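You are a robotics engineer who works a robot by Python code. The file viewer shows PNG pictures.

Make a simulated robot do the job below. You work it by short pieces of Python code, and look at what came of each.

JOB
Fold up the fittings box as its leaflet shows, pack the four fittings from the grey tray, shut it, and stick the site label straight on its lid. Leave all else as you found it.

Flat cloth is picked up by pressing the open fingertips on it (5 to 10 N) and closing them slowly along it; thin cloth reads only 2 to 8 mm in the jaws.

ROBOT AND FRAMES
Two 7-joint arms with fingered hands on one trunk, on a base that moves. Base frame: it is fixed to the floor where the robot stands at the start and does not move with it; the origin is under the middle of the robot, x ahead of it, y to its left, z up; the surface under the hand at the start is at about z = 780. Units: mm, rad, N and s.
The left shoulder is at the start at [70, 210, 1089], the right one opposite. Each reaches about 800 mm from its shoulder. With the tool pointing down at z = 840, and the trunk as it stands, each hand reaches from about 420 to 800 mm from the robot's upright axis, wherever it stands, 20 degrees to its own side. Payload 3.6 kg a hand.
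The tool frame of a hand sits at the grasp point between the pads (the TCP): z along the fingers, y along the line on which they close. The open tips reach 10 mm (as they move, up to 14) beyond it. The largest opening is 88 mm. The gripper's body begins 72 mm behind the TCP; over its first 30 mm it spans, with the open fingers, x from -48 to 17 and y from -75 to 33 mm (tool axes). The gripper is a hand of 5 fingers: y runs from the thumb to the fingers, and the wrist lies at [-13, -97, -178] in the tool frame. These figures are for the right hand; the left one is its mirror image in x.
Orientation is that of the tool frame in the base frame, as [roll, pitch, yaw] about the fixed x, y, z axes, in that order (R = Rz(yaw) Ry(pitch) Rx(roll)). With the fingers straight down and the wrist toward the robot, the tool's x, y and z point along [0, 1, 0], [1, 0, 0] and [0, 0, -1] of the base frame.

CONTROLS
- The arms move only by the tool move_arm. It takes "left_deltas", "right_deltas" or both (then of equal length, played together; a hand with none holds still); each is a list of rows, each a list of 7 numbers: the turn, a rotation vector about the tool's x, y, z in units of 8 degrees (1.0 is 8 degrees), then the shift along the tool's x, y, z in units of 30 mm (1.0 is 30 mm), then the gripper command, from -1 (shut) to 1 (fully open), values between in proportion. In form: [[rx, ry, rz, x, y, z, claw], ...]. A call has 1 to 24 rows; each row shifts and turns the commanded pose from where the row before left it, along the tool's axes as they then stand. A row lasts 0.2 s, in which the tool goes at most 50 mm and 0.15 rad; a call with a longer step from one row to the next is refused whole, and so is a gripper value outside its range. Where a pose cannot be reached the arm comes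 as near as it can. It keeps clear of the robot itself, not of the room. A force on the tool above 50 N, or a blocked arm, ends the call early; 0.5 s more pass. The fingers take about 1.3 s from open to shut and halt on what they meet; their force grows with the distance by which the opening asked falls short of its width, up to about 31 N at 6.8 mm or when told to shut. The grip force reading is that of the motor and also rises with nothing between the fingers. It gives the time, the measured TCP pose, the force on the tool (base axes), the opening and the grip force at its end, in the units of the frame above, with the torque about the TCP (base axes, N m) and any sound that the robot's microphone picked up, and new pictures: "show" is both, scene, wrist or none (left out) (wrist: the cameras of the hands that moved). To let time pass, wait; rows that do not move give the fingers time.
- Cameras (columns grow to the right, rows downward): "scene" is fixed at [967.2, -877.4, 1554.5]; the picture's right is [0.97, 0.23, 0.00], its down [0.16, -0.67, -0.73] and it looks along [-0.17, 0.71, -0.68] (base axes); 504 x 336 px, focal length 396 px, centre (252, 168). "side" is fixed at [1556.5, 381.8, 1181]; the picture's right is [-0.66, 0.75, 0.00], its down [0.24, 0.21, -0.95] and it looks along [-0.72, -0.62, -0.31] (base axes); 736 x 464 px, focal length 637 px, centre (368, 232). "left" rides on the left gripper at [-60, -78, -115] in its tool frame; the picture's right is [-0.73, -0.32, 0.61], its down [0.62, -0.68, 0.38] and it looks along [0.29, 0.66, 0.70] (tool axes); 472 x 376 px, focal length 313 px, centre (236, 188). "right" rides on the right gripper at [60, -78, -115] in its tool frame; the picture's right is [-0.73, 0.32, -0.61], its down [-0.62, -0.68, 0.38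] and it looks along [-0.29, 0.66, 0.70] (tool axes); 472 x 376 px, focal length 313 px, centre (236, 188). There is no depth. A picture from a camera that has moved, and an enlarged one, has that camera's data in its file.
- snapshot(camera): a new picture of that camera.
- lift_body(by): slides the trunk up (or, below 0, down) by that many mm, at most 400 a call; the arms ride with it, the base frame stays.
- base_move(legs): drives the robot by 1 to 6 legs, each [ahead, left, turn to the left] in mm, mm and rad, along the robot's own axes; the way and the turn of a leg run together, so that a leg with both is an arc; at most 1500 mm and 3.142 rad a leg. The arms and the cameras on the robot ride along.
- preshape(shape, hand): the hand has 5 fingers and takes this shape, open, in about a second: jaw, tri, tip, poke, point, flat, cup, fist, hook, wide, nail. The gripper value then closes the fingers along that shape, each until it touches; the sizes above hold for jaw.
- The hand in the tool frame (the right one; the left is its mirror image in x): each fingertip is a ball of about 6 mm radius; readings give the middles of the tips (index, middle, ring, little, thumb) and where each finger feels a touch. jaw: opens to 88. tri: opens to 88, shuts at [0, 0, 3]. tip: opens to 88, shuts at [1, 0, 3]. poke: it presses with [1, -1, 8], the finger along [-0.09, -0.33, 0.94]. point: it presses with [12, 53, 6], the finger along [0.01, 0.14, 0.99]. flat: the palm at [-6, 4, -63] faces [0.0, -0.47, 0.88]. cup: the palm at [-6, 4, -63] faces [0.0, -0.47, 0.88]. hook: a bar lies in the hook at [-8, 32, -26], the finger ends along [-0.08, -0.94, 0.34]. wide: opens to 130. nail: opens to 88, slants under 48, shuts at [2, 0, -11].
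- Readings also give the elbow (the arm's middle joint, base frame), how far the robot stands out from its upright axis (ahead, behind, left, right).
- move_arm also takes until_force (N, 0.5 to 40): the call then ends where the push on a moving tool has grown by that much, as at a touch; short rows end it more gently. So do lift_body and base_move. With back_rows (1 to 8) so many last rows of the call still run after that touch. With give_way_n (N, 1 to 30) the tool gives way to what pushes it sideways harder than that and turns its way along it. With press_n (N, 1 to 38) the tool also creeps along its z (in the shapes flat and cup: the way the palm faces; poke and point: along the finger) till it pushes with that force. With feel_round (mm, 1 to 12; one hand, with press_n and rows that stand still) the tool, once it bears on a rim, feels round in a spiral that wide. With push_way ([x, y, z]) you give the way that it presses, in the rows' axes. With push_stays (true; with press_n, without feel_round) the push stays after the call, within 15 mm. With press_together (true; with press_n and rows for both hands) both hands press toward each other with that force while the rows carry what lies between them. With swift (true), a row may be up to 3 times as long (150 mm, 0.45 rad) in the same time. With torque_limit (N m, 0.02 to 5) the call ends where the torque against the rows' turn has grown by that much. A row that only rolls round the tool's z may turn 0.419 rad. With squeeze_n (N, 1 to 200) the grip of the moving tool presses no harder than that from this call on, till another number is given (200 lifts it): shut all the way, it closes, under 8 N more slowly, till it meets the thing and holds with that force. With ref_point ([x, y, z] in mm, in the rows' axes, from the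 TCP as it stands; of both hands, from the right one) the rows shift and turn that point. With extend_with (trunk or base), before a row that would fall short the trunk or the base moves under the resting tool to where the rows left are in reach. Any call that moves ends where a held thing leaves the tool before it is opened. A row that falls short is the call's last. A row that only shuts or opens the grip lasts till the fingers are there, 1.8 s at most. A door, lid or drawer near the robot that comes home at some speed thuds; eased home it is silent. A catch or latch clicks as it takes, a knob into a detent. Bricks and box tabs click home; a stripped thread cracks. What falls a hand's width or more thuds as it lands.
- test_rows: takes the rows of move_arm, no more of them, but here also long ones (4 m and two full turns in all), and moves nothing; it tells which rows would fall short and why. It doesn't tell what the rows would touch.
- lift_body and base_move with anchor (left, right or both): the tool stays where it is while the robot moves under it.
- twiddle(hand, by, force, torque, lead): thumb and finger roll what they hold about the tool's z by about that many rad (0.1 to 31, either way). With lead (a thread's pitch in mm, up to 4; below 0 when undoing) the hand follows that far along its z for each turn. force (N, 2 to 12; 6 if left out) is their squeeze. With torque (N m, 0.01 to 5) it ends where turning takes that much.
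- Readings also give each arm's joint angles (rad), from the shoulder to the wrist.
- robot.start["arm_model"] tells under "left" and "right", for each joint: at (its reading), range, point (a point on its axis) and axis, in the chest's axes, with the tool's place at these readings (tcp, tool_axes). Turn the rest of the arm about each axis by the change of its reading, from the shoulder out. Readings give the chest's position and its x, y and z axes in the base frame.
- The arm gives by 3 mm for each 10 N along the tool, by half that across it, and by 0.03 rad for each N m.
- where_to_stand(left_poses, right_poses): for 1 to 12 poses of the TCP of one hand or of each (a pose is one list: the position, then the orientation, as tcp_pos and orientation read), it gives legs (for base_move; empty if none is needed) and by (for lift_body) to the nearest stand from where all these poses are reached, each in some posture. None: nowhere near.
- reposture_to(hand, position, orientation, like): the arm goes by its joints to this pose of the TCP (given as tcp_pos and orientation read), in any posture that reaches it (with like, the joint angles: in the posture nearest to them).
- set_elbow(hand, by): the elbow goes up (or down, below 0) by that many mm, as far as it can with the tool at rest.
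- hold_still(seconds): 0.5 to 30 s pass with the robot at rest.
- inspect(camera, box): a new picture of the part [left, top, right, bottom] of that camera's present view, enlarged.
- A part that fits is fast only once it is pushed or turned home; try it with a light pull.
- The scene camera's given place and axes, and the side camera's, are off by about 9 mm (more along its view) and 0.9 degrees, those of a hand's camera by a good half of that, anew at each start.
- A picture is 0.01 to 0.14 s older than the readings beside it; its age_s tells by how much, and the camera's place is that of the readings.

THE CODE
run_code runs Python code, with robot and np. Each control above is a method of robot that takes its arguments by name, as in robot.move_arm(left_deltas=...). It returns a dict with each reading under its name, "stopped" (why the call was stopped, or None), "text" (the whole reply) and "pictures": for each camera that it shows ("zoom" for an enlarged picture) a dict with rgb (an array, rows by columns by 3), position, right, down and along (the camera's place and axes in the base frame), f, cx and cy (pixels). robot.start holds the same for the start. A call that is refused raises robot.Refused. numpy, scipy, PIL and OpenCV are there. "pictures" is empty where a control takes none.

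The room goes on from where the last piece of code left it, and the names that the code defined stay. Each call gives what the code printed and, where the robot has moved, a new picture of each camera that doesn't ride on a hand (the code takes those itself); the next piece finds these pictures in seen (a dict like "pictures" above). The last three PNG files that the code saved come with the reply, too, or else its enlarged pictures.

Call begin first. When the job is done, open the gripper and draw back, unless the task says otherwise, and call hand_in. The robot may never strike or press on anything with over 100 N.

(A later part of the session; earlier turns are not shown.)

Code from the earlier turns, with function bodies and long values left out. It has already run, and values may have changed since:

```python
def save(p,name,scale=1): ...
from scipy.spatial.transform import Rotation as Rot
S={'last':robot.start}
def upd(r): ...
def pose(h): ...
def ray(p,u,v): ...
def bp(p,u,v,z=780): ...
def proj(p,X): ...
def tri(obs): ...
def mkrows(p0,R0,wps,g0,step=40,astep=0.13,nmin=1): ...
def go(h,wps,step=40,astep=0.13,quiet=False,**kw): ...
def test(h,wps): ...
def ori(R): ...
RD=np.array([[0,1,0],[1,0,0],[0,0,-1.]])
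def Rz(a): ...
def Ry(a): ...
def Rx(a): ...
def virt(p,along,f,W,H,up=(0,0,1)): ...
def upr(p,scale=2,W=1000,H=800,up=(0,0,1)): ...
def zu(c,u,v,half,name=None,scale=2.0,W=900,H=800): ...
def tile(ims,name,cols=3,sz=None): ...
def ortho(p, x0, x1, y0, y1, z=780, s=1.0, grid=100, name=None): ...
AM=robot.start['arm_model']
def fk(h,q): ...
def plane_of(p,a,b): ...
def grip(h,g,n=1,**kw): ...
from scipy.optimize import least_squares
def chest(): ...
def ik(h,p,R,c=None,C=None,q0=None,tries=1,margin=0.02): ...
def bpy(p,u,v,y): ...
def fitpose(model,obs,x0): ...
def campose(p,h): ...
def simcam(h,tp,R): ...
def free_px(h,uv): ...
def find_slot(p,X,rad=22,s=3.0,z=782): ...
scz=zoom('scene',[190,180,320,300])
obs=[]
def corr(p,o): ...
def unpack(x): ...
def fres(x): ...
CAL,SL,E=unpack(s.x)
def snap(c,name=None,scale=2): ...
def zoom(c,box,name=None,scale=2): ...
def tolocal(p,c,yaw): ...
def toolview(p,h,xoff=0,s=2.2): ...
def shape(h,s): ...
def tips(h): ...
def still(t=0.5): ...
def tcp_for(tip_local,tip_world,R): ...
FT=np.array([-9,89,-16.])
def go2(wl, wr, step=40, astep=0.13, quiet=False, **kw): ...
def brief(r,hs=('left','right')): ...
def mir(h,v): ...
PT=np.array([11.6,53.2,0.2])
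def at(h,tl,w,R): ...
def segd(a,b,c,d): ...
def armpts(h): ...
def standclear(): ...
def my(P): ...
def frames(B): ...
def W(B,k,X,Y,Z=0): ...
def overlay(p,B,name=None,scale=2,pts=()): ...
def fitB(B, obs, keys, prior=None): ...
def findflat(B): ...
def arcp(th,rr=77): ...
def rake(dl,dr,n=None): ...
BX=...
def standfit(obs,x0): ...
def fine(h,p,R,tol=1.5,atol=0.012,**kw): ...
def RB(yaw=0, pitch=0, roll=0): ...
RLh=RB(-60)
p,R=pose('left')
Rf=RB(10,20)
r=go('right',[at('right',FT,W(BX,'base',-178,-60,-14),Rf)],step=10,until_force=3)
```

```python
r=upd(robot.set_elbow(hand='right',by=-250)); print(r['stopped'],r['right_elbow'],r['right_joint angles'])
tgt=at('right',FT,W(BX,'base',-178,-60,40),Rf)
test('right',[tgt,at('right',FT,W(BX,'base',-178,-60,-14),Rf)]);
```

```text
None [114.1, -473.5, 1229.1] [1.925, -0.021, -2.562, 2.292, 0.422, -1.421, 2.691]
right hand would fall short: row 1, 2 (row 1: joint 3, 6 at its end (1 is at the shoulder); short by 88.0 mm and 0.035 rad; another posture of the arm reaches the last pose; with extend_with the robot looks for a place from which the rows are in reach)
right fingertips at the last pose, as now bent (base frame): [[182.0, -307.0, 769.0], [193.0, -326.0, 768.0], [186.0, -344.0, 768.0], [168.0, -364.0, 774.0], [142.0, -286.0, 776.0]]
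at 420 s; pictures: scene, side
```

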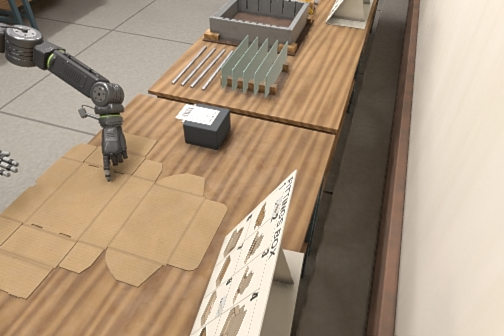

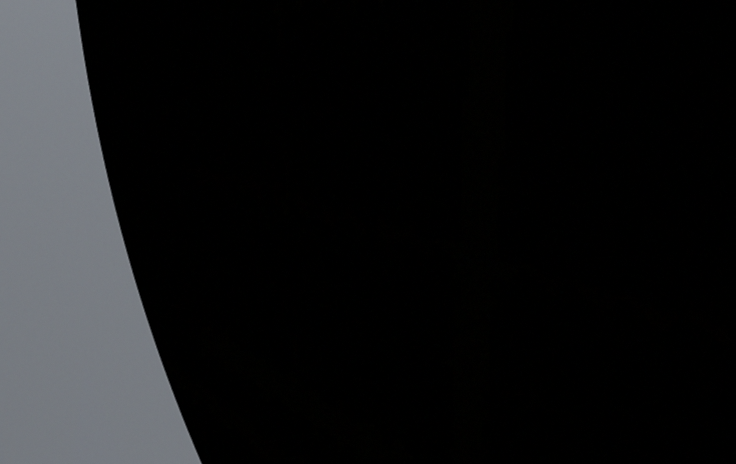

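```python
def ikb(h,p,R,c=None,C=None,n=8,q0=None):
    if c is None: c,C=chest()
    pc=C.T@(np.array(p)-c);Rc=C.T@R
    rg=np.array(AM[h]['range']);lo,hi=rg[:,0],rg[:,1];mid=(lo+hi)/2;hw=(hi-lo)/2
    res=[]
    seeds=[np.array(S['last'][h+'_joint angles']) if q0 is None else q0,np.array([0.8,0.6,-1.4,1.8,0.3,-0.9,1.0]),np.array([0.8,0.4,-0.6,1.5,1.0,-0.5,0.0])]+[mid+hw*np.random.uniform(-.6,.6,7) for i in range(max(0,n-3))]
    for qs in seeds[:n]:
        def f(q):
            a,b,_,_=fk(h,q)
            return np.r_[(a-pc),Rot.from_matrix(b@Rc.T).as_rotvec()*200,((q-mid)/hw)**3*0.5]
        s=least_squares(f,np.clip(qs,lo+1e-3,hi-1e-3),bounds=(lo,hi),max_nfev=80)
        res.append((round(float(np.linalg.norm(s.fun[:6])),1),round(float(np.minimum(s.x-lo,hi-s.x).min()),2),s.x,fk(h,s.x)[2][3]@C.T+c))
    res.sort(key=lambda t:(max(t[0],0.5),-t[1]))
    return res
def repost(h,p,R,q=None):
    kw=dict(hand=h,position=[float(v) for v in p],orientation=ori(R))
    if q is not None: kw['like']=[float(v) for v in q]
    r=upd(robot.reposture_to(**kw)); brief(r,(h,)); print('   q',r[h+'_joint angles'],'elbow',r[h+'_elbow']); return r
low=at('right',FT,W(BX,'base',-178,-60,-14),Rf)
for o in ikb('right',*low): print(o)
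tgt=at('right',FT,W(BX,'base',-178,-60,110),Rf)
for o in ikb('right',*tgt): print(o)
```

```text
(0.0, 0.45, array([-0.324,  0.209, -0.7  ,  2.066, -0.739, -0.925,  0.848]), array([-254.102, -539.905,  851.299]))
(0.0, 0.45, array([-0.324,  0.209, -0.7  ,  2.066, -0.739, -0.925,  0.848]), array([-254.102, -539.905,  851.299]))
(0.0, 0.45, array([-0.43 ,  0.066, -0.57 ,  2.066, -0.722, -0.8  ,  0.665]), array([-284.549, -499.101,  857.174]))
(0.0, 0.41, array([-0.245,  0.291, -0.792,  2.066, -0.736, -1.003,  0.953]), array([-231.429, -562.703,  850.81 ]))
(0.0, 0.26, array([-0.058,  0.431, -1.004,  2.066, -0.701, -1.158,  1.153]), array([-179.531, -600.121,  857.254]))
(33.5, 0.0, array([-0.67 , -0.401, -0.136,  2.051, -2.862,  0.389,  2.445]), array([-331.035, -371.341,  908.399]))
(36.6, 0.0, array([ 1.45 ,  0.147, -2.566,  2.072,  0.093, -1.414,  2.527]), array([ 121.856, -522.08 , 1085.371]))
(172.8, 0.0, array([ 1.329, -0.401,  2.566,  1.714,  2.714,  1.414,  0.834]), array([  95.052, -387.662, 1053.704]))
(0.0, 0.09, array([-0.384, -0.044, -0.633,  2.422, -0.625, -1.165,  0.333]), array([-271.735, -463.974,  854.307]))
(0.0, 0.09, array([-0.384, -0.043, -0.633,  2.422, -0.625, -1.166,  0.333]), array([-271.672, -464.068,  854.278]))
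(0.0, 0.09, array([-0.384, -0.043, -0.633,  2.422, -0.625, -1.166,  0.333]), array([-271.659, -464.087,  854.272]))
(0.0, 0.09, array([-0.384, -0.043, -0.633,  2.422, -0.625, -1.166,  0.333]), array([-271.656, -464.092,  854.27 ]))
(0.0, 0.09, array([-0.374, -0.03 , -0.64 ,  2.422, -0.626, -1.175,  0.348]), array([-269.08 , -467.889,  853.101]))
(15.5, 0.0, array([ 2.073, -0.341, -2.566,  2.41 ,  0.643, -1.414,  3.002]), array([  81.148, -375.229, 1261.584]))
(15.5, 0.0, array([ 2.077, -0.35 , -2.566,  2.411, -2.493,  1.414, -0.13 ]), array([  79.711, -372.644, 1262.121]))
(189.8, 0.0, array([ 1.988, -0.401,  2.566,  2.322,  2.269,  1.414,  0.887]), array([  94.436, -387.535, 1240.999]))
at 420 s; pictures: none, as the robot has not moved
```

```python
tgt=at('right',FT,W(BX,'base',-178,-60,75),Rf)
q=ikb('right',*tgt,n=3)[0]; print(q)
r=repost('right',*tgt,q[2])
r=go('right',[low],step=15,until_force=3)
print(tips('right'),r['right_elbow'],r['right_joint angles'])
overlay(snap('right'),BX,'r.png');
```

```text
(0.0, 0.18, array([-0.258,  0.196, -0.746,  2.335, -0.637, -1.206,  0.652]), array([-235.746, -534.737,  846.471]))
t=423.5 stop=-
  right p=[ 114.8 -321.5  810.2] o=[ 2.795 -0.001  1.645] F=[-1.   0.  -0.3] w=80.8 gf=0.0
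  {'left_still pressing with': 8}
   q [-0.236, 0.223, -0.773, 2.335, -0.637, -1.23, 0.689] elbow [-226.5, -544.5, 851.0]
t=427.5 stop=-
  right p=[ 116.2 -320.3  723.3] o=[ 2.795 -0.001  1.645] F=[ 1.  -0.3  0.8] w=80.8 gf=0.0
  {'left_still pressing with': 8}
[[ 184.381 -306.053  770.576]
 [ 193.726 -323.006  769.43 ]
 [ 188.436 -341.85   769.341]
 [ 169.203 -363.341  775.321]
 [ 144.006 -283.392  777.93 ]] [-246.0, -551.2, 852.3] [-0.291, 0.241, -0.744, 2.068, -0.742, -0.965, 0.892]
at 427 s; pictures: scene, side, r.png
```

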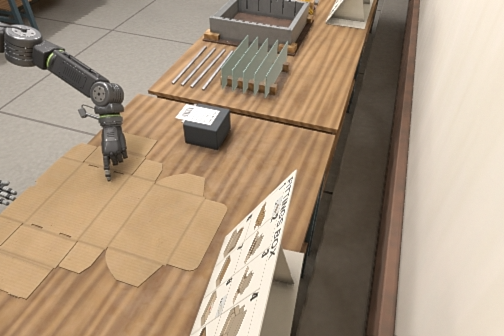

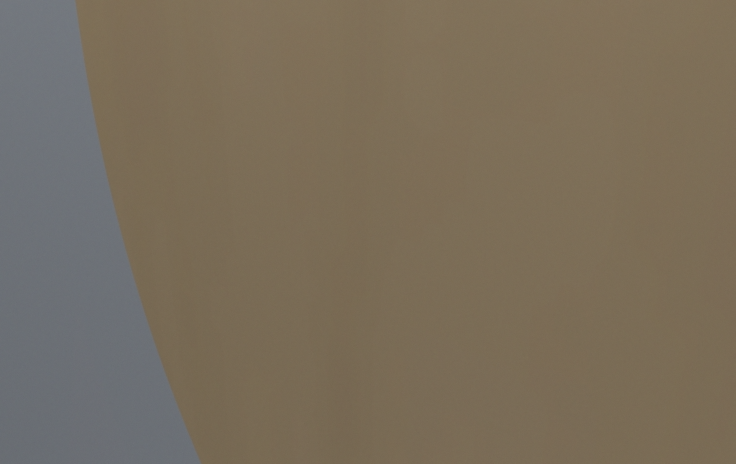

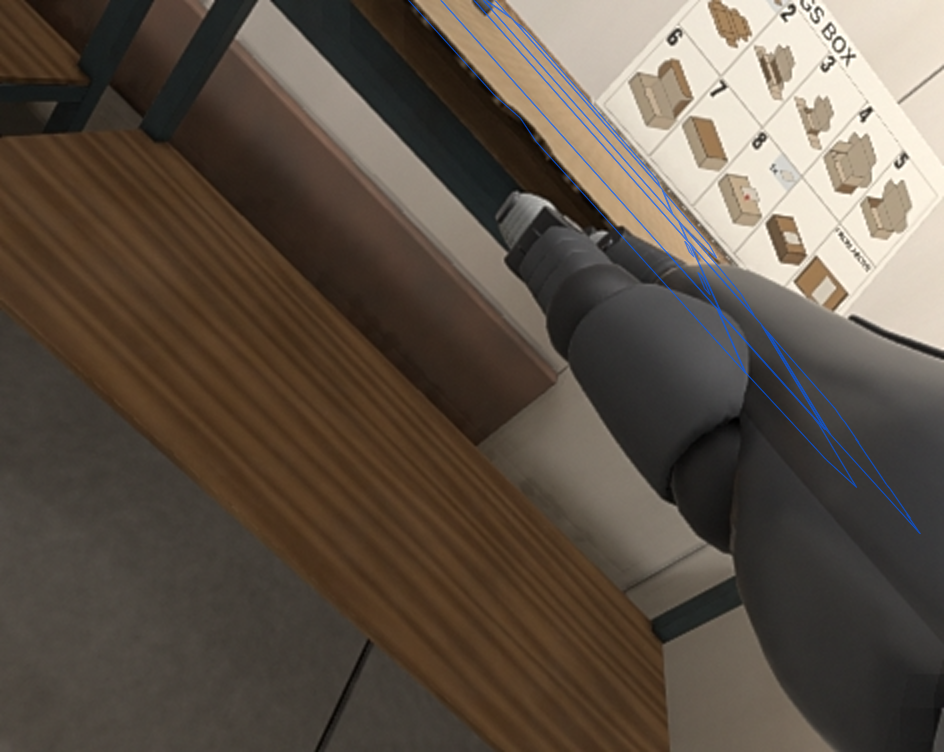

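```python
BX.update(x=373.5,y=-284)
def arcF(th,Y,r=55,off=7):
    t=np.radians(th); return W(BX,'base',-79-r*np.cos(t)-off*np.sin(t),Y,r*np.sin(t)-off*np.cos(t))
r=go('right',[at('right',FT,W(BX,'base',-170,-60,-17),Rf),at('right',FT,W(BX,'base',-134,-60,-17),Rf)],step=6,until_force=3)
for ths in ((0,10,20,30),(40,50,60),(70,80,90)):
    r=go('right',[at('right',FT,arcF(t,-60),Rf) for t in ths],step=5,quiet=True); r=still(0.5); brief(r)
B2=dict(BX,F=90)
overlay(snap('left'),B2,'l.png'); overlay(zoom('scene',[0,110,200,300]),B2,'z.png');
```

```text
t=429.9 stop=-
  right p=[ 154.8 -327.3  718.8] o=[2.785 0.006 1.646] F=[ 0.6  0.2 -0.3] w=80.8 gf=0.0
  {'left_still pressing with': 8}
t=433.0 stop=-
  left p=[ 404.6 -154.5  790.3] o=[3.127 0.003 0.427] F=[1.59 0.29 8.75] w=0.2 gf=0.1 touch=[[-13.6, 56.5, 3.0], None, None, None, None]
  right p=[ 157.7 -328.3  756.2] o=[ 2.799 -0.004  1.643] F=[-1.21 -0.52 -2.8 ] w=80.8 gf=0.0 touch=[None, [-8.8, 76.1, -39.8], None, None, None]
  {'left_still pressing with': 8}
t=435.5 stop=-
  left p=[ 404.5 -153.6  793.5] o=[3.123 0.001 0.433] F=[ 4.36 -1.42  9.52] w=0.3 gf=0.0 touch=[[-13.8, 57.8, 3.0], None, None, None, None]
  right p=[ 178.2 -329.6  780.4] o=[ 2.789 -0.005  1.651] F=[-2.49 -0.24 -2.79] w=80.8 gf=0.0 touch=[None, [-9.4, 81.8, -33.1], None, None, None]
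  {'left_still pressing with': 8}
t=437.9 stop=-
  left p=[ 406.2 -153.   800.6] o=[3.119 0.003 0.435] F=[ 6.01 -1.75 11.7 ] w=0.0 gf=0.1 touch=[[-15.2, 56.6, 3.5], None, None, None, None]
  right p=[ 202.1 -332.7  792. ] o=[2.797 0.002 1.65 ] F=[-3.8  -1.03 -3.93] w=0.2 gf=0.0 touch=[None, [-7.6, 91.5, -21.4], None, None, None]
  {'left_still pressing with': 8}
at 438 s; pictures: scene, side, l.png, z.png
```

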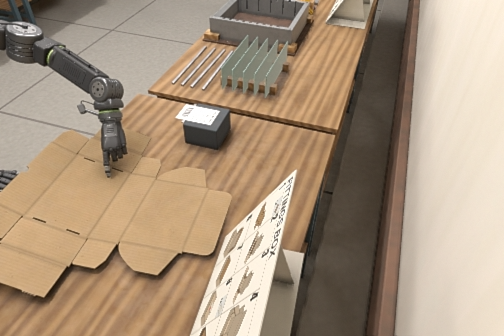

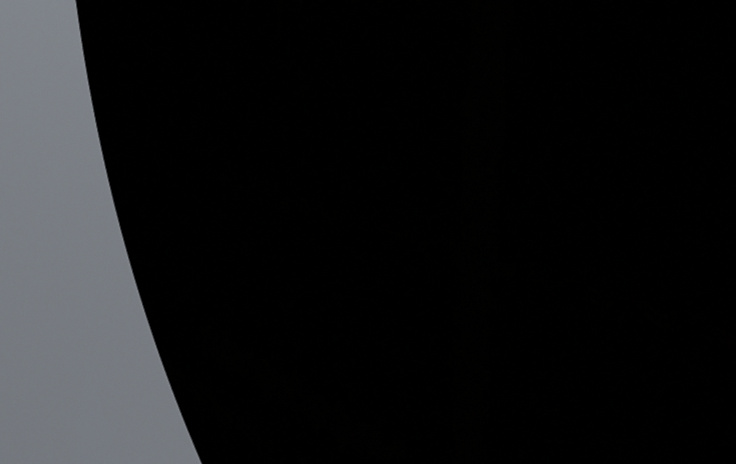

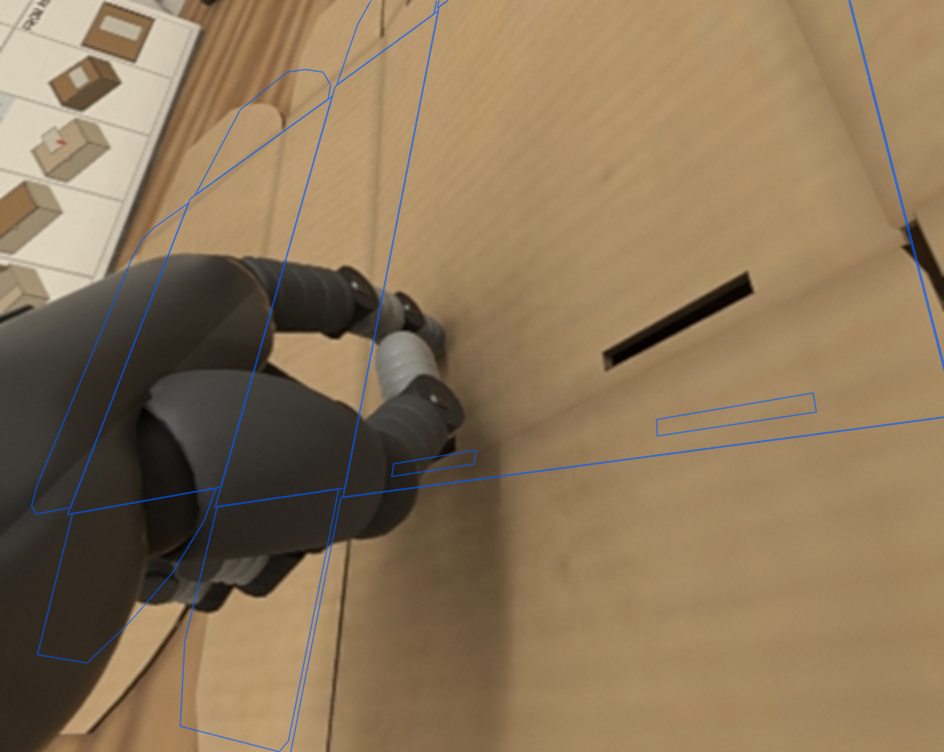

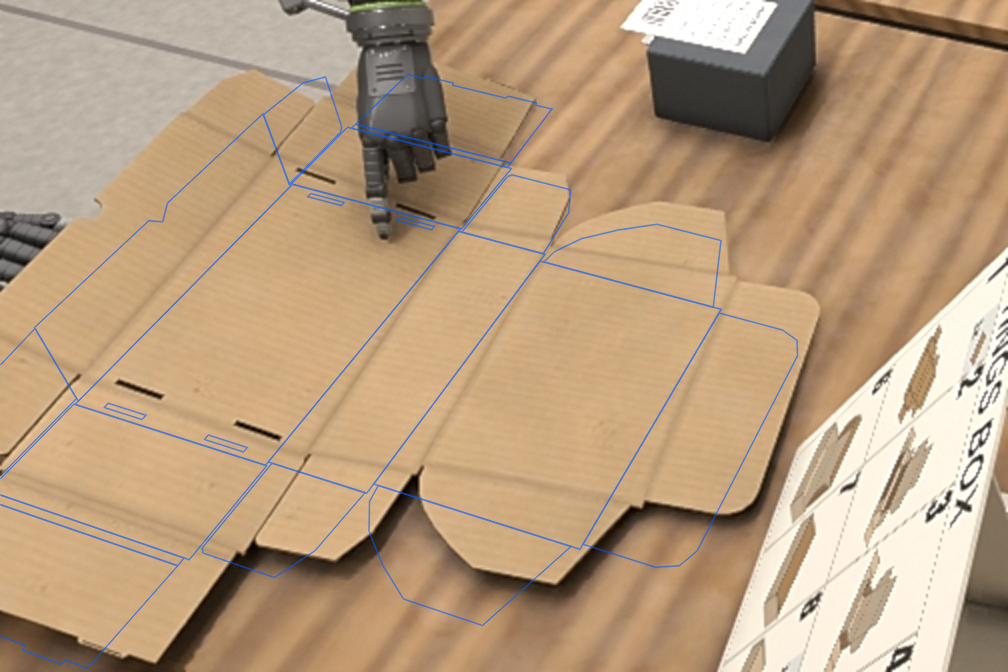

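```python
zA=zoom('scene',[0,110,200,300])
BA=fitB(dict(BX,F=25,B=15,pitch=15,z=800),[(zA,'base',(-42,-116.5),(140/2,389/2)),(zA,'base',(42,-116.5),(258/2,430/2)),(zA,'base',(-42,116.5),(315/2,175/2)),(zA,'base',(42,116.5),(416/2,211/2)),(zA,'F',(-156,0),(97/2,207/2)),(zA,'eFL',(-139,194),(254/2,70/2)),(zA,'eFL',(-151,169),(222/2,79/2)),(zA,'lid',(310.5,-112),(644/2,508/2)),(zA,'dR',(280,-180.5),(557/2,583/2)),(zA,'eBR',(139,-194),(334/2,560/2)),(zA,'dL',(280,180.5),(725/2,212/2))],['x','y','z','yaw','pitch','roll','F','B','lid'])
r=go('right',[at('right',FT,arcF(t,-60),Rf) for t in (80,70,60,50,40,30,20,10,0)]+[at('right',FT,W(BX,'base',-134,-60,-17),Rf)],step=8,quiet=True); r=still(0.5); brief(r)
z=zoom('scene',[0,110,200,300],'z.png');snap('right','r.png');
```

```text
{'x': 388.5, 'y': -283.0, 'z': 803.7, 'yaw': 0.8, 'pitch': 13.2, 'roll': -2.0, 'F': 15.2, 'B': 12.8, 'lid': -0.6} res mm [ 0.9  1.1  1.2 -0.1  1.3  1.2  0.5 -0.9 -6.2  0.4  0.6 -0.9  2.  -0.2 -2.4 -1.3 -0.1  0.6  1.8 -1.2  0.3  1.2]
t=443.0 stop=-
  left p=[ 404.2 -152.5  786.2] o=[3.129 0.001 0.426] F=[-0.25  2.7   7.69] w=0.0 gf=0.1 touch=[[-13.0, 55.1, 3.6], None, None, None, None]
  right p=[ 156.8 -326.3  719. ] o=[ 2.787 -0.001  1.638] F=[-0.22 -0.08 -0.28] w=0.2 gf=0.0
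  {'left_still pressing with': 8}
at 443 s; pictures: scene, side, z.png, r.png
```

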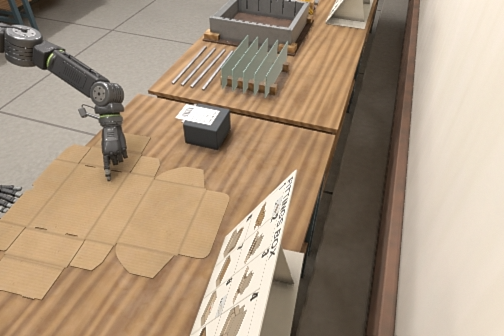

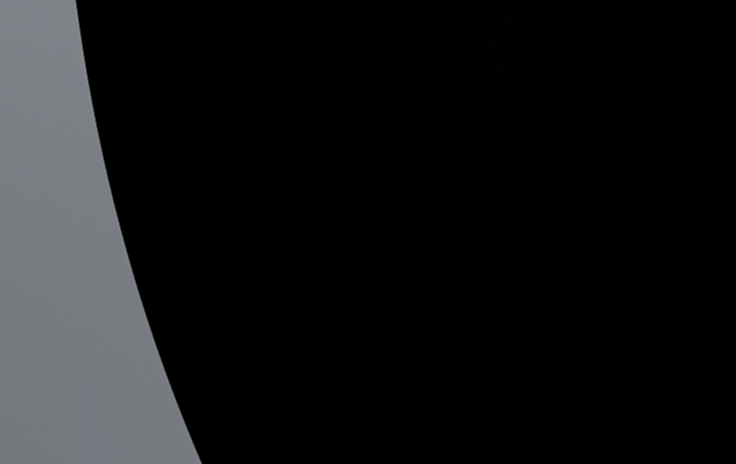

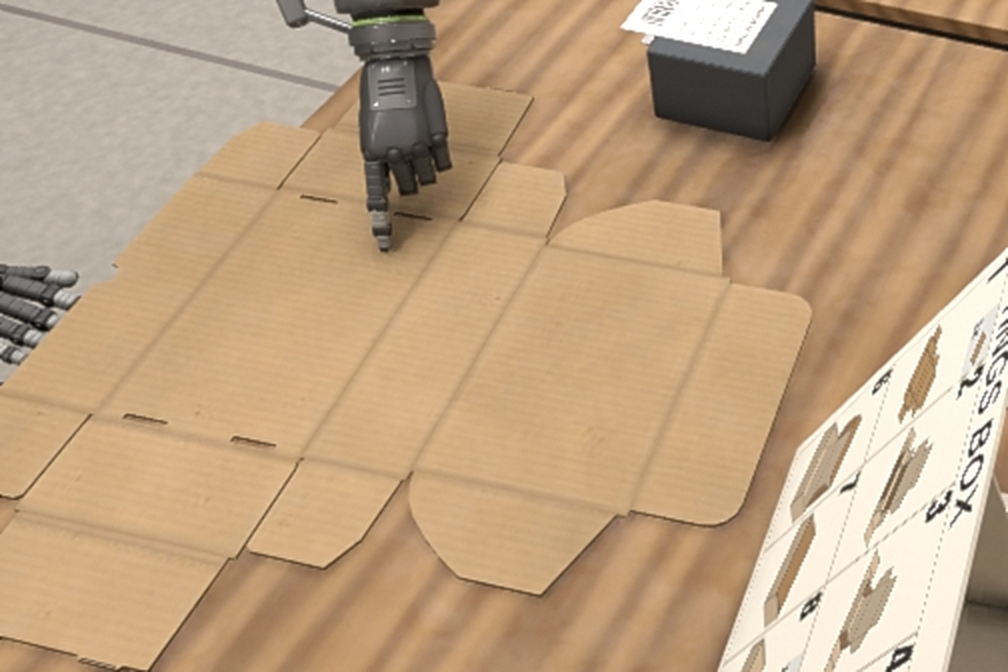

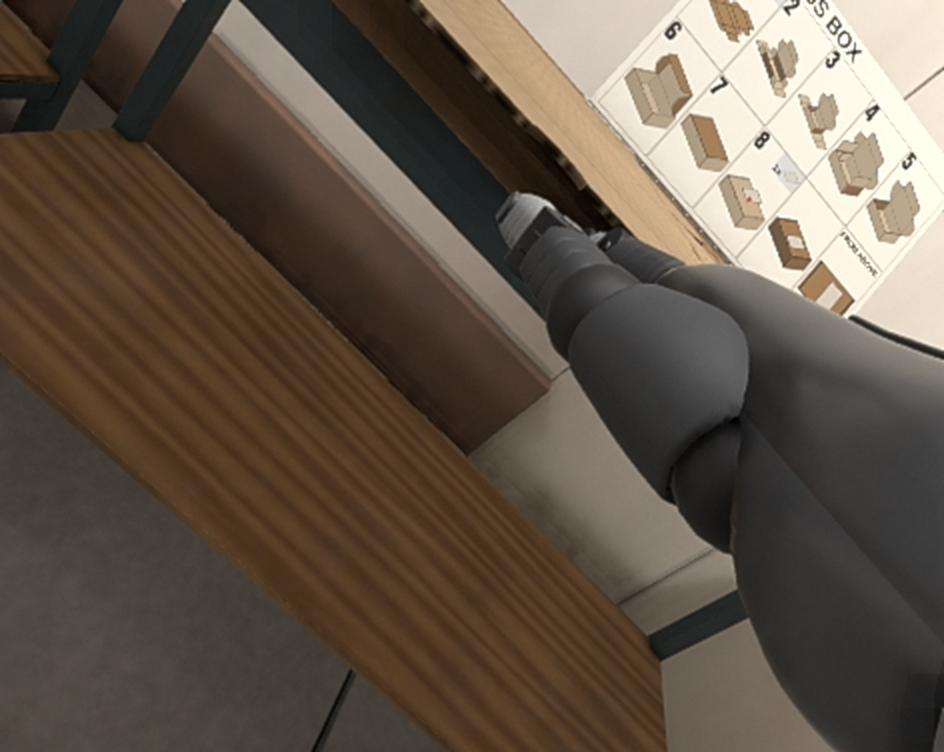

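```python
BX=fitB(BX,[(z,'base',(-42,-116.5),(145/2,419/2)),(z,'base',(42,-116.5),(254/2,441/2)),(z,'base',(-42,116.5),(319/2,199/2)),(z,'base',(42,116.5),(414/2,216/2))],['x','y','yaw'])
p,R=pose('left'); go('left',[(p+[0,0,25],R)],quiet=True)
pl=snap('left','l.png')
RLh=RB(-92)
for X in (-64,):
    print(ikb('left',*at('left',PT,W(BX,'base',X,0,6),RLh),n=3)[0])
```

```text
{'x': 379.9, 'y': -281.7, 'yaw': -0.0} res mm [ 0.1 -0.4  0.1  0.3 -0.   0.1 -0.1  0.1]
(0.0, 0.36, array([ 1.19 ,  0.349, -1.464,  0.941,  1.917, -1.052, -1.241]), array([  97.077,    3.77 , 1039.319]))
at 444 s; pictures: scene, side, l.png
```

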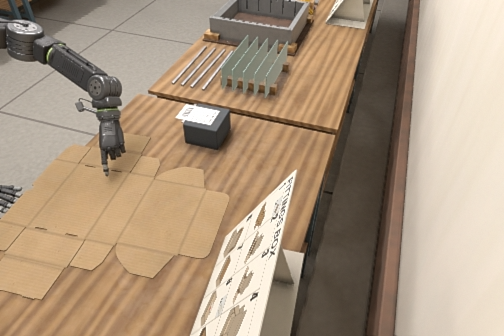

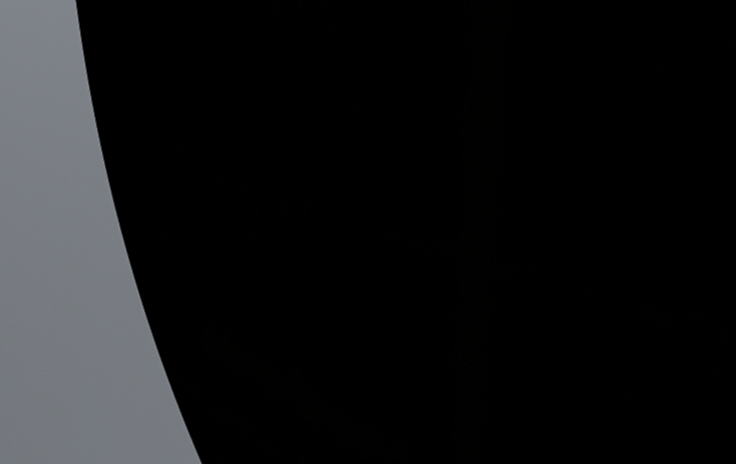

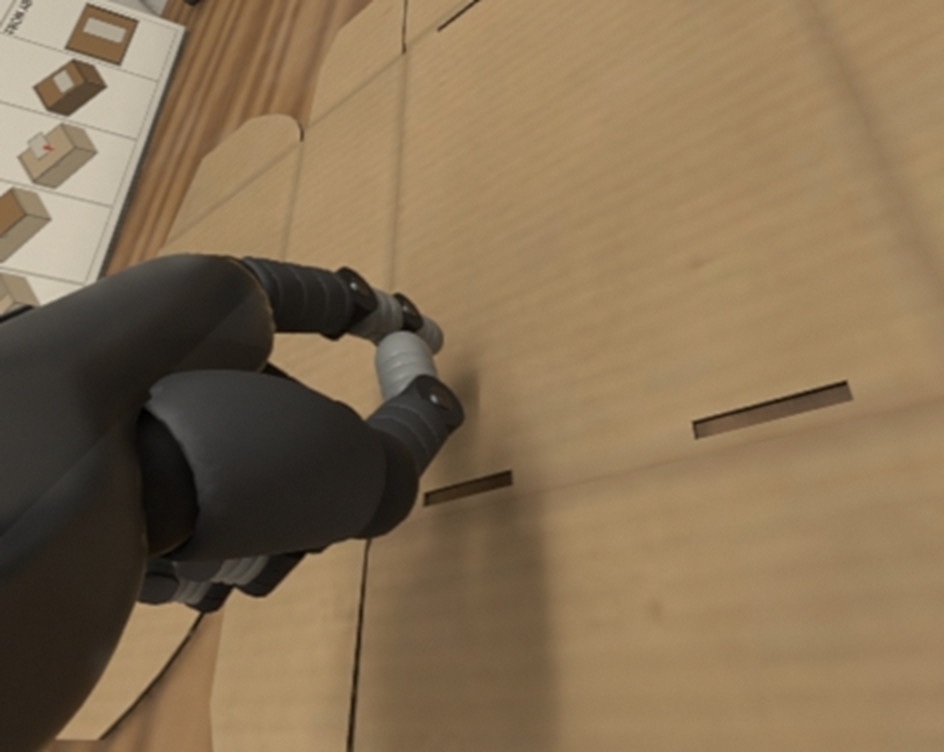

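```python
def uncorr(p,o):
    M2=np.array([p['right'],p['down'],p['along']]).T; M=M2@Rot.from_rotvec(o[3:]).as_matrix().T
    q=dict(p);q['position']=np.array(p['position'])-M@o[:3];q['right'],q['down'],q['along']=M.T;return q
Bh=fitB(BX,[(pl,'base',(-42,116.5,1),(386,204.5)),(pl,'base',(42,116.5,1),(234,244))],['x','y'])
SCD=[(scz,SL[k]-[0,0,0.7],o[4]) for k,o in enumerate(obs[-4:])]
zr=uncorr(z,CAL['scene'])
for XY,uv in [((-42,-116.5),(145/2,419/2)),((42,-116.5),(254/2,441/2)),((-42,116.5),(319/2,199/2)),((42,116.5),(414/2,216/2))]:
    SCD.append((zr,W(dict(BX,x=(Bh['x']+BX['x']-3)/2,y=(Bh['y']+BX['y']-1.5)/2),'base',*XY,0.8),np.array(uv)))
def recal():
    def f(o): return np.concatenate([(proj(corr(p,o),X)-uv)*1000/p['f']/1.0 for p,X,uv in SCD]+[o/[7,7,9,.012,.012,.012]])
    s=least_squares(f,CAL['scene'],x_scale=[1,1,1,.001,.001,.001]); CAL['scene']=s.x; print(s.x,np.round(s.fun[:-6],1))
recal()
BX.update(x=round((Bh['x']+BX['x']-3)/2,1),y=round((Bh['y']+BX['y']-1.5)/2,1)); print(BX)
shape('left','jaw')
r=upd(robot.base_move(legs=[[20,0,0]],anchor='both')); print(r['stopped'],r['right_joint angles'])
RLh=Rz(BX['yaw'])@Ry(8)@Rz(-90)@RD
hp=W(BX,'base',-62,20,9)
print(ikb('left',hp,RLh,n=3)[0])
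go('left',[(hp+[0,0,40],RLh),(hp+[0,0,8],RLh)],quiet=True)
r=go('left',[(hp+[0,0,-6],RLh)],step=2,until_force=4)
p,R=pose('left'); r=go('left',[(p,R,None,6)],press_n=16); print(tips('left'))
overlay(snap('left'),BX,'l.png');
```

```text
{'x': 374.7, 'y': -282.9} res mm [ 0.5 -0.  -0.7 -0.1]
[  8.642  -3.914 -13.406   0.004   0.005  -0.008] [ 0.7  0.2  0.5 -0.1  0.8  0.3 -0.7 -0.3  0.5 -0.6 -0.4 -0.  -0.3  0.3 -1.   0.2]
{'x': 375.8, 'y': -283.0, 'z': 781.5, 'yaw': -0.0, 'pitch': 0, 'roll': 0}
None [-0.241, 0.237, -0.714, 2.023, -0.702, -0.942, 0.887]
(0.0, 0.35, array([ 1.203,  0.32 , -1.517,  1.008,  1.955, -1.067, -1.063]), array([ 118.716,   -5.019, 1040.544]))
t=450.1 stop=stopped in row 5 (left hand): the force on the tool changed by as much as was asked; the commanded pose now li
  left p=[ 314.9 -263.5  793.5] o=[3.139 0.135 0.   ] F=[0.7 0.9 0.2] w=82.7 gf=0.0 touch=[None, [13.5, 52.7, 8.5], None, None, None]
t=451.9 stop=-
  left p=[ 315.5 -263.9  792. ] o=[3.113 0.135 0.004] F=[ 1.51  3.1  13.8 ] w=82.6 gf=0.1 touch=[None, [13.0, 52.1, 8.2], None, None, None]
[[ 310.896 -313.57   791.561]
 [ 323.848 -314.346  788.817]
 [ 338.833 -314.498  789.918]
 [ 353.566 -310.377  804.152]
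 [ 315.093 -213.145  789.755]]
at 452 s; pictures: scene, side, l.png
```

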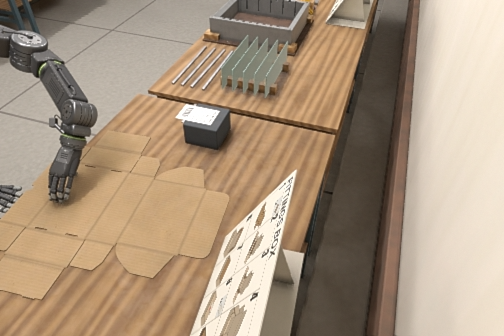

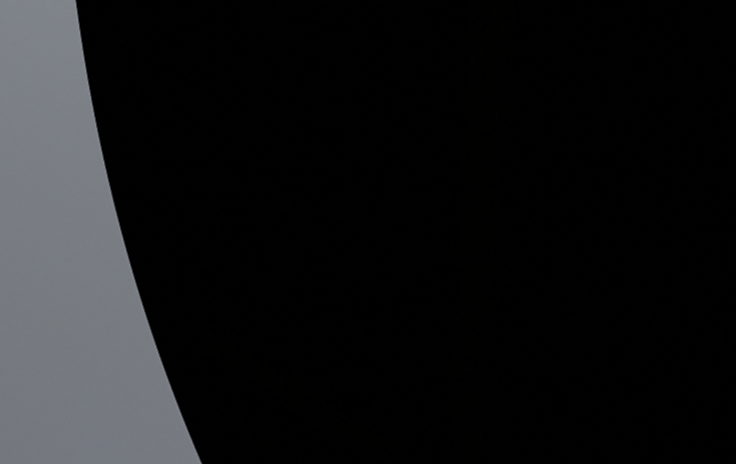

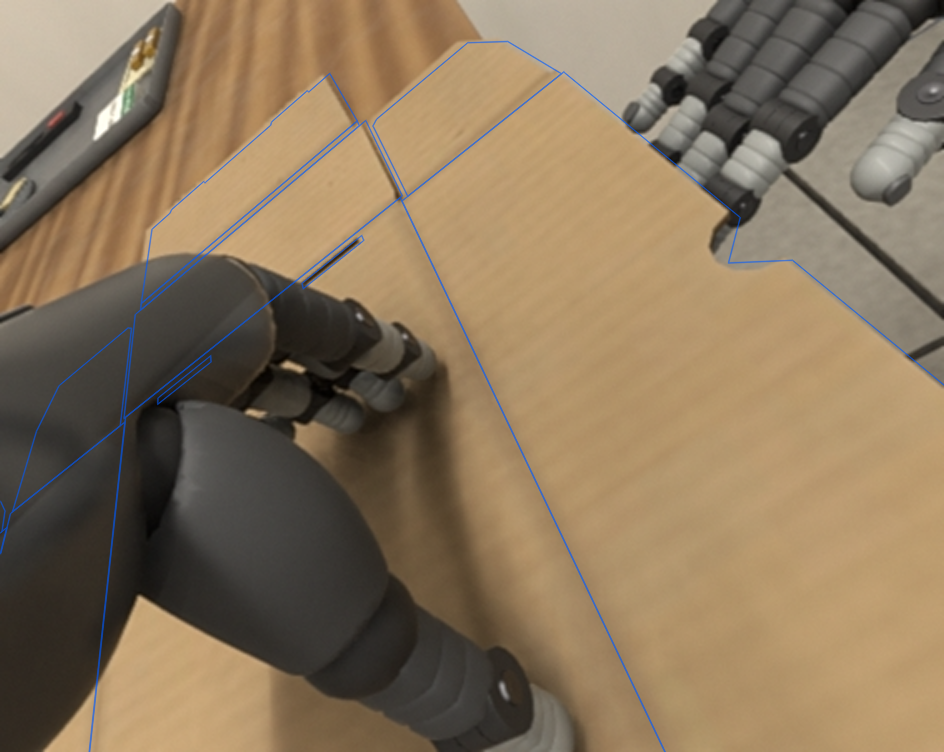

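```python
r=upd(robot.move_arm(left_deltas=[[-1.8/8,0,0,0,0,0.5/30,1]])); brief(r,('left',)); print(tips('left')[:,2])
Rf=RB(4,20)
for ths in ((0,10,20),(30,40),(50,60),(70,80)):
    r=go('right',[at('right',FT,arcF(t,-38,58),Rf) for t in ths],step=5,quiet=True); r=still(0.5); brief(r)
B2=dict(BX,F=80)
overlay(snap('left'),B2,'l.png'); overlay(zoom('scene',[0,110,200,300]),B2,'z.png');
```

```text
t=452.4 stop=-
  left p=[ 315.1 -263.2  791.3] o=[3.09  0.134 0.002] F=[ 0.5  3.4 15.1] w=82.7 gf=0.0 touch=[None, [12.9, 53.0, 10.4], None, None, [1.0, -51.4, 5.6]]
[791.989 789.088 790.396 804.548 787.899]
t=455.5 stop=-
  left p=[ 314.9 -263.2  791.5] o=[3.098 0.133 0.002] F=[ 0.76  2.99 15.47] w=79.3 gf=0.1 touch=[None, [13.1, 53.1, 9.7], None, None, [3.7, -52.6, 6.1]]
  right p=[ 159.7 -317.4  748.5] o=[2.8   0.003 1.638] F=[-1.62 -0.45 -3.8 ] w=0.0 gf=0.1 touch=[None, [-10.0, 79.4, -35.0], None, None, None]
t=458.3 stop=-
  left p=[ 315.9 -263.9  791. ] o=[3.1   0.137 0.002] F=[ 0.65  1.46 15.78] w=79.9 gf=0.0 touch=[None, [13.1, 53.0, 9.5], None, None, [4.6, -52.3, 5.8]]
  right p=[ 170.3 -316.8  768.2] o=[ 2.789 -0.003  1.643] F=[-1.44  0.46 -4.75] w=80.8 gf=0.2 touch=[None, [-13.8, 91.2, -19.7], None, None, None]
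t=461.0 stop=-
  left p=[ 315.8 -263.8  791. ] o=[3.1   0.137 0.002] F=[ 1.3   1.87 14.8 ] w=78.9 gf=0.2 touch=[None, [13.7, 53.0, 9.2], None, None, [3.8, -53.3, 6.3]]
  right p=[ 183.  -316.4  784.1] o=[ 2.79  -0.004  1.639] F=[-2.84 -0.25 -2.7 ] w=80.8 gf=0.0 touch=[None, [-13.2, 99.1, -21.7], None, None, None]
t=463.6 stop=-
  left p=[ 313.7 -264.2  791.6] o=[3.104 0.133 0.002] F=[ 1.67 -0.85 16.12] w=79.1 gf=0.0 touch=[None, [13.0, 51.9, 9.4], None, None, [3.9, -53.0, 5.2]]
  right p=[ 200.9 -318.4  794. ] o=[2.785 0.007 1.642] F=[-4.13  1.29 -0.54] w=80.8 gf=0.1 touch=[None, [-11.7, 94.4, -14.9], None, None, None]
at 465 s; pictures: scene, side, l.png, z.png
```

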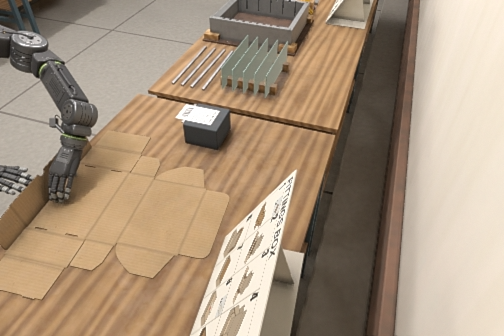

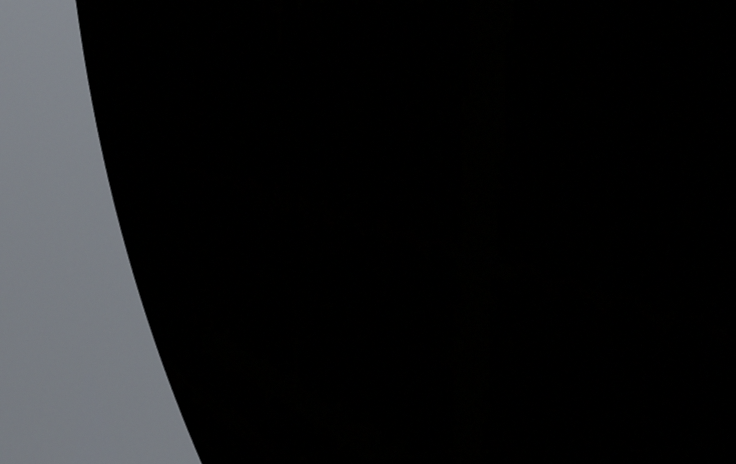

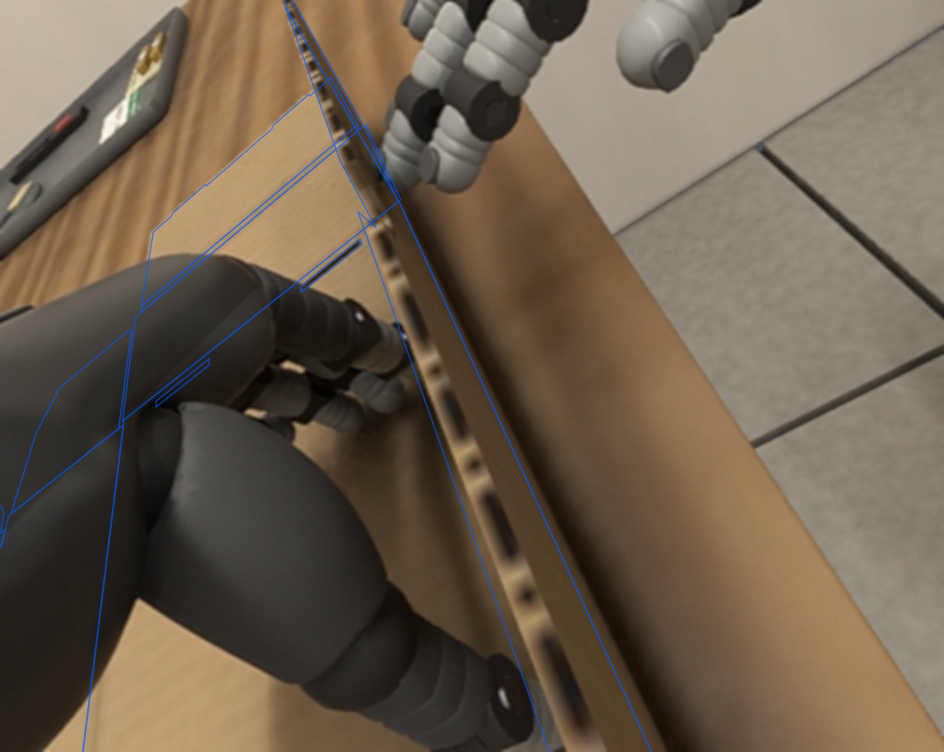

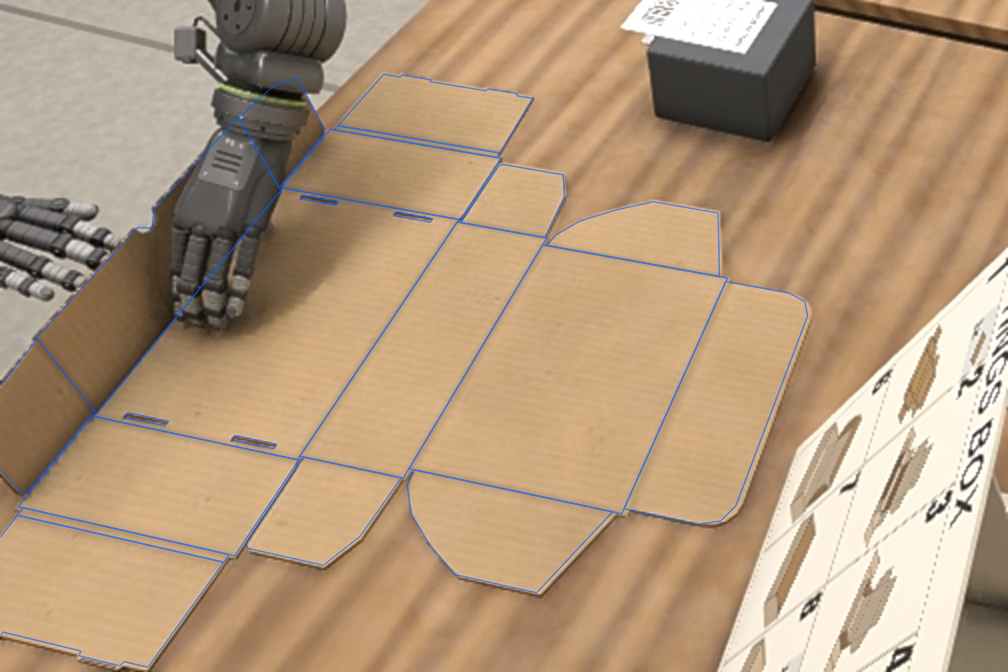

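```python
r=go('right',[at('right',FT,arcF(t,-38,58),Rf) for t in (86,93)],step=5,quiet=True); r=still(1.0); brief(r)
r=go('right',[at('right',FT,arcF(93,-38,58)+[-50,0,-20],Rf)],step=8,quiet=True); r=still(0.5); brief(r)
pl=snap('left'); z=zoom('scene',[0,110,200,300])
B2=dict(BX,F=60)
overlay(pl,B2,'l.png'); overlay(z,B2,'z.png');
```

```text
t=469.5 stop=-
  left p=[ 315.3 -263.8  791.5] o=[3.103 0.136 0.003] F=[ 2.28  0.59 15.81] w=79.4 gf=0.0 touch=[None, [12.9, 52.6, 8.9], None, None, [3.7, -53.0, 5.5]]
  right p=[ 214.5 -316.2  792.7] o=[ 2.79  -0.002  1.642] F=[-3.54 -1.16  0.67] w=80.8 gf=0.1 touch=[None, [-12.9, 95.6, -15.9], None, None, None]
t=472.5 stop=-
  left p=[ 315.3 -264.2  791.6] o=[3.1   0.134 0.001] F=[ 1.34  1.27 15.67] w=79.9 gf=0.0 touch=[None, [12.7, 52.4, 9.4], None, None, [3.0, -52.8, 5.2]]
  right p=[ 164.7 -320.8  774.3] o=[ 2.8   -0.001  1.644] F=[0.04 0.17 0.16] w=80.8 gf=0.1
at 474 s; pictures: scene, side, l.png, z.png
```

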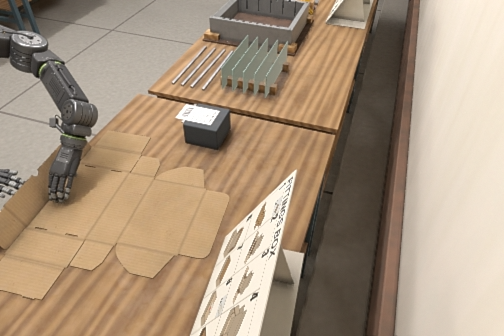

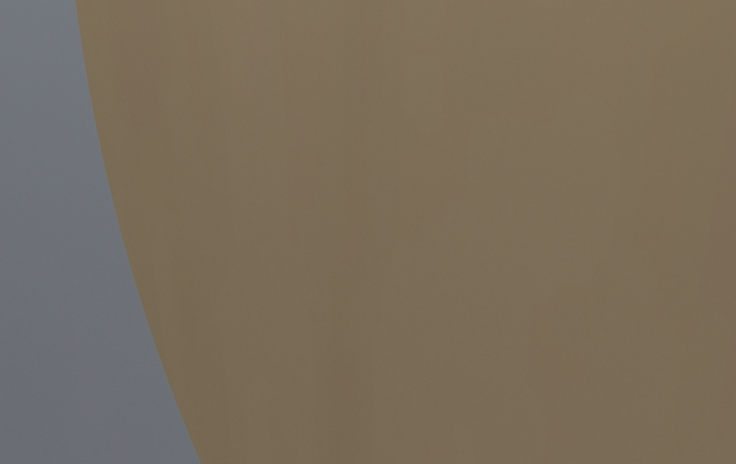

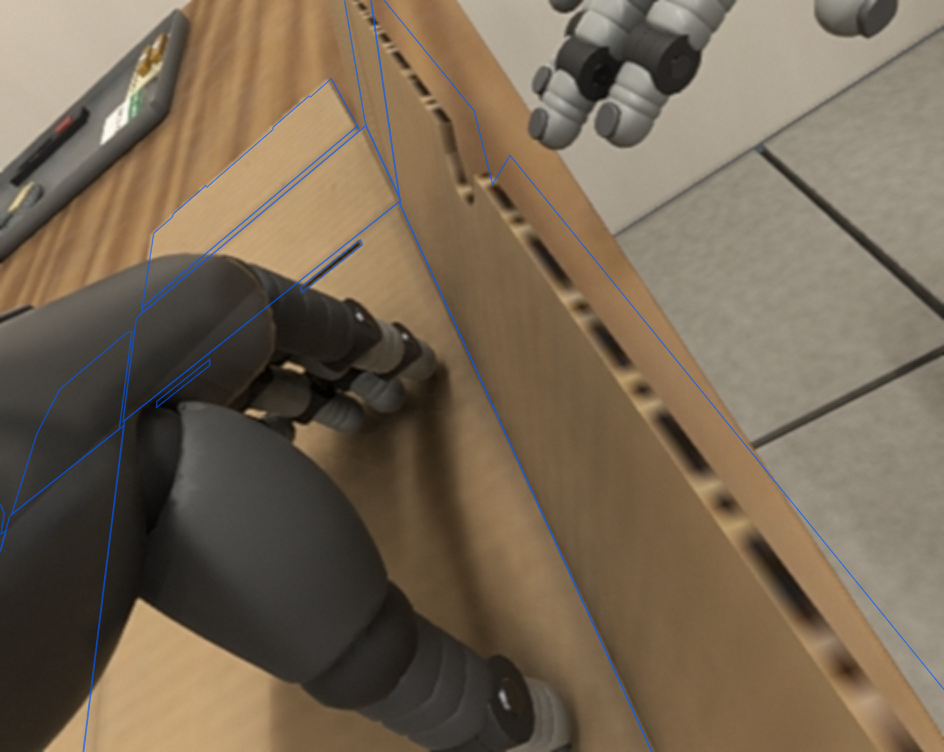

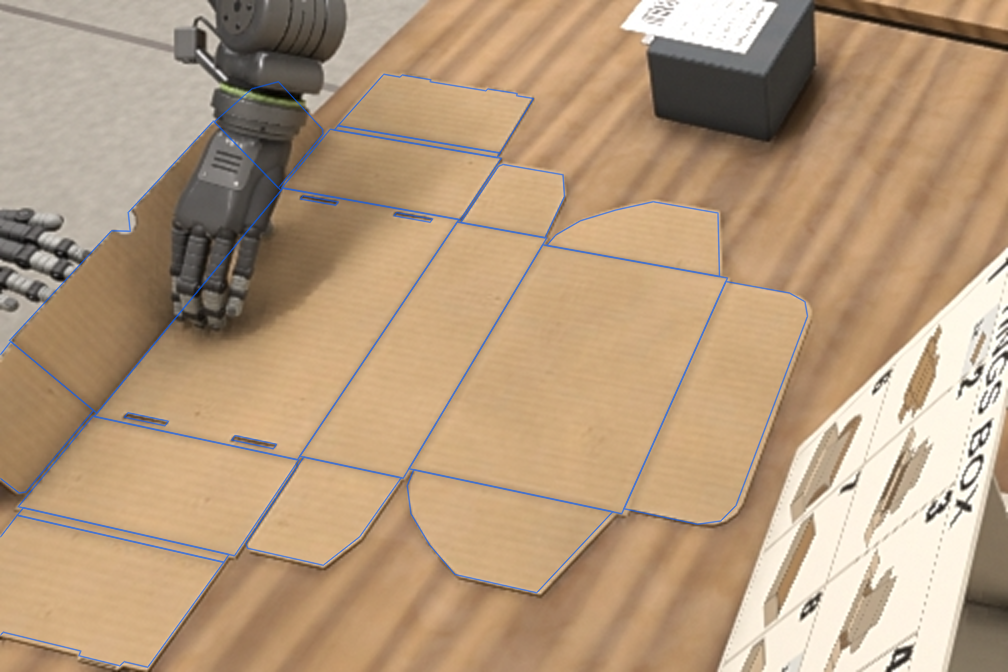

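```python
p,R=pose('left')
hp=W(BX,'base',-2,25,9)
print(ikb('left',hp,R,n=3)[0])
go('left',[(p+[0,0,15],R),(hp+[0,0,12],R)],quiet=True)
r=go('left',[(hp+[0,0,-6],R)],step=2,until_force=4)
p,R=pose('left'); r=go('left',[(p,R,None,6)],press_n=16)
r=go('right',[at('right',FT,arcF(55,-34,58),Rf)]+[at('right',FT,arcF(t,-34,58),Rf) for t in (70,80,90,100,110,117,123)],step=5,quiet=True); r=still(1.0); brief(r)
z1=zoom('scene',[0,130,160,290]); pl1=snap('left')
r=go('right',[at('right',FT,arcF(t,-34,58),Rf) for t in (110,95,80,65)],step=8,quiet=True); r=still(0.5); brief(r)
pl=snap('left'); z=zoom('scene',[0,130,160,290])
tile([overlay(z1,dict(BX,F=120)),overlay(z,dict(BX,F=90))],'z.png',2); tile([overlay(pl1,dict(BX,F=120)),overlay(pl,dict(BX,F=90))],'l.png',2)
```

```text
(3.7, 0.14, array([ 1.251, -0.04 , -1.549,  0.196,  2.202, -1.274, -1.501]), array([ 128.416, -114.899, 1052.067]))
t=478.0 stop=-
  left p=[ 372.3 -257.7  793.9] o=[3.113 0.143 0.002] F=[ 0.  -0.2 -0.4] w=88.2 gf=0.1
  {'left hand out of reach, approached as far as the arm can': 'row 2 (row 2: the arm is stretched; short by 3.0 mm and 0.0 rad)'}
t=478.6 stop=-
  left p=[ 371.2 -257.4  791.7] o=[3.101 0.136 0.003] F=[0.88 0.49 5.61] w=87.3 gf=0.1 touch=[None, [14.4, 51.4, 9.1], None, None, [0.3, -51.6, 6.8]]
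  {'left hand out of reach, approached as far as the arm can': 'row 2 (row 2: the arm is stretched; short by 0.0 mm and 0.0 rad)'}
t=485.2 stop=-
  left p=[ 371.3 -257.4  791.3] o=[3.1   0.136 0.002] F=[ 2.6   1.52 11.59] w=79.1 gf=0.1 touch=[None, [12.9, 52.7, 8.8], None, None, [4.2, -52.9, 5.2]]
  right p=[ 246.5 -312.   789. ] o=[ 2.781 -0.001  1.634] F=[-3.5  -0.26  0.96] w=80.8 gf=0.0 touch=[None, [-11.7, 95.0, -16.0], None, None, None]
t=489.1 stop=-
  left p=[ 372.  -258.4  791.5] o=[3.101 0.134 0.002] F=[ 1.44  0.88 11.77] w=79.5 gf=0.0 touch=[None, [13.2, 52.1, 8.5], None, None, [4.9, -53.0, 5.5]]
  right p=[ 185.9 -314.9  785.5] o=[2.806 0.005 1.644] F=[-0.04  0.33  0.31] w=80.8 gf=0.1
at 490 s; pictures: scene, side, l.png
```

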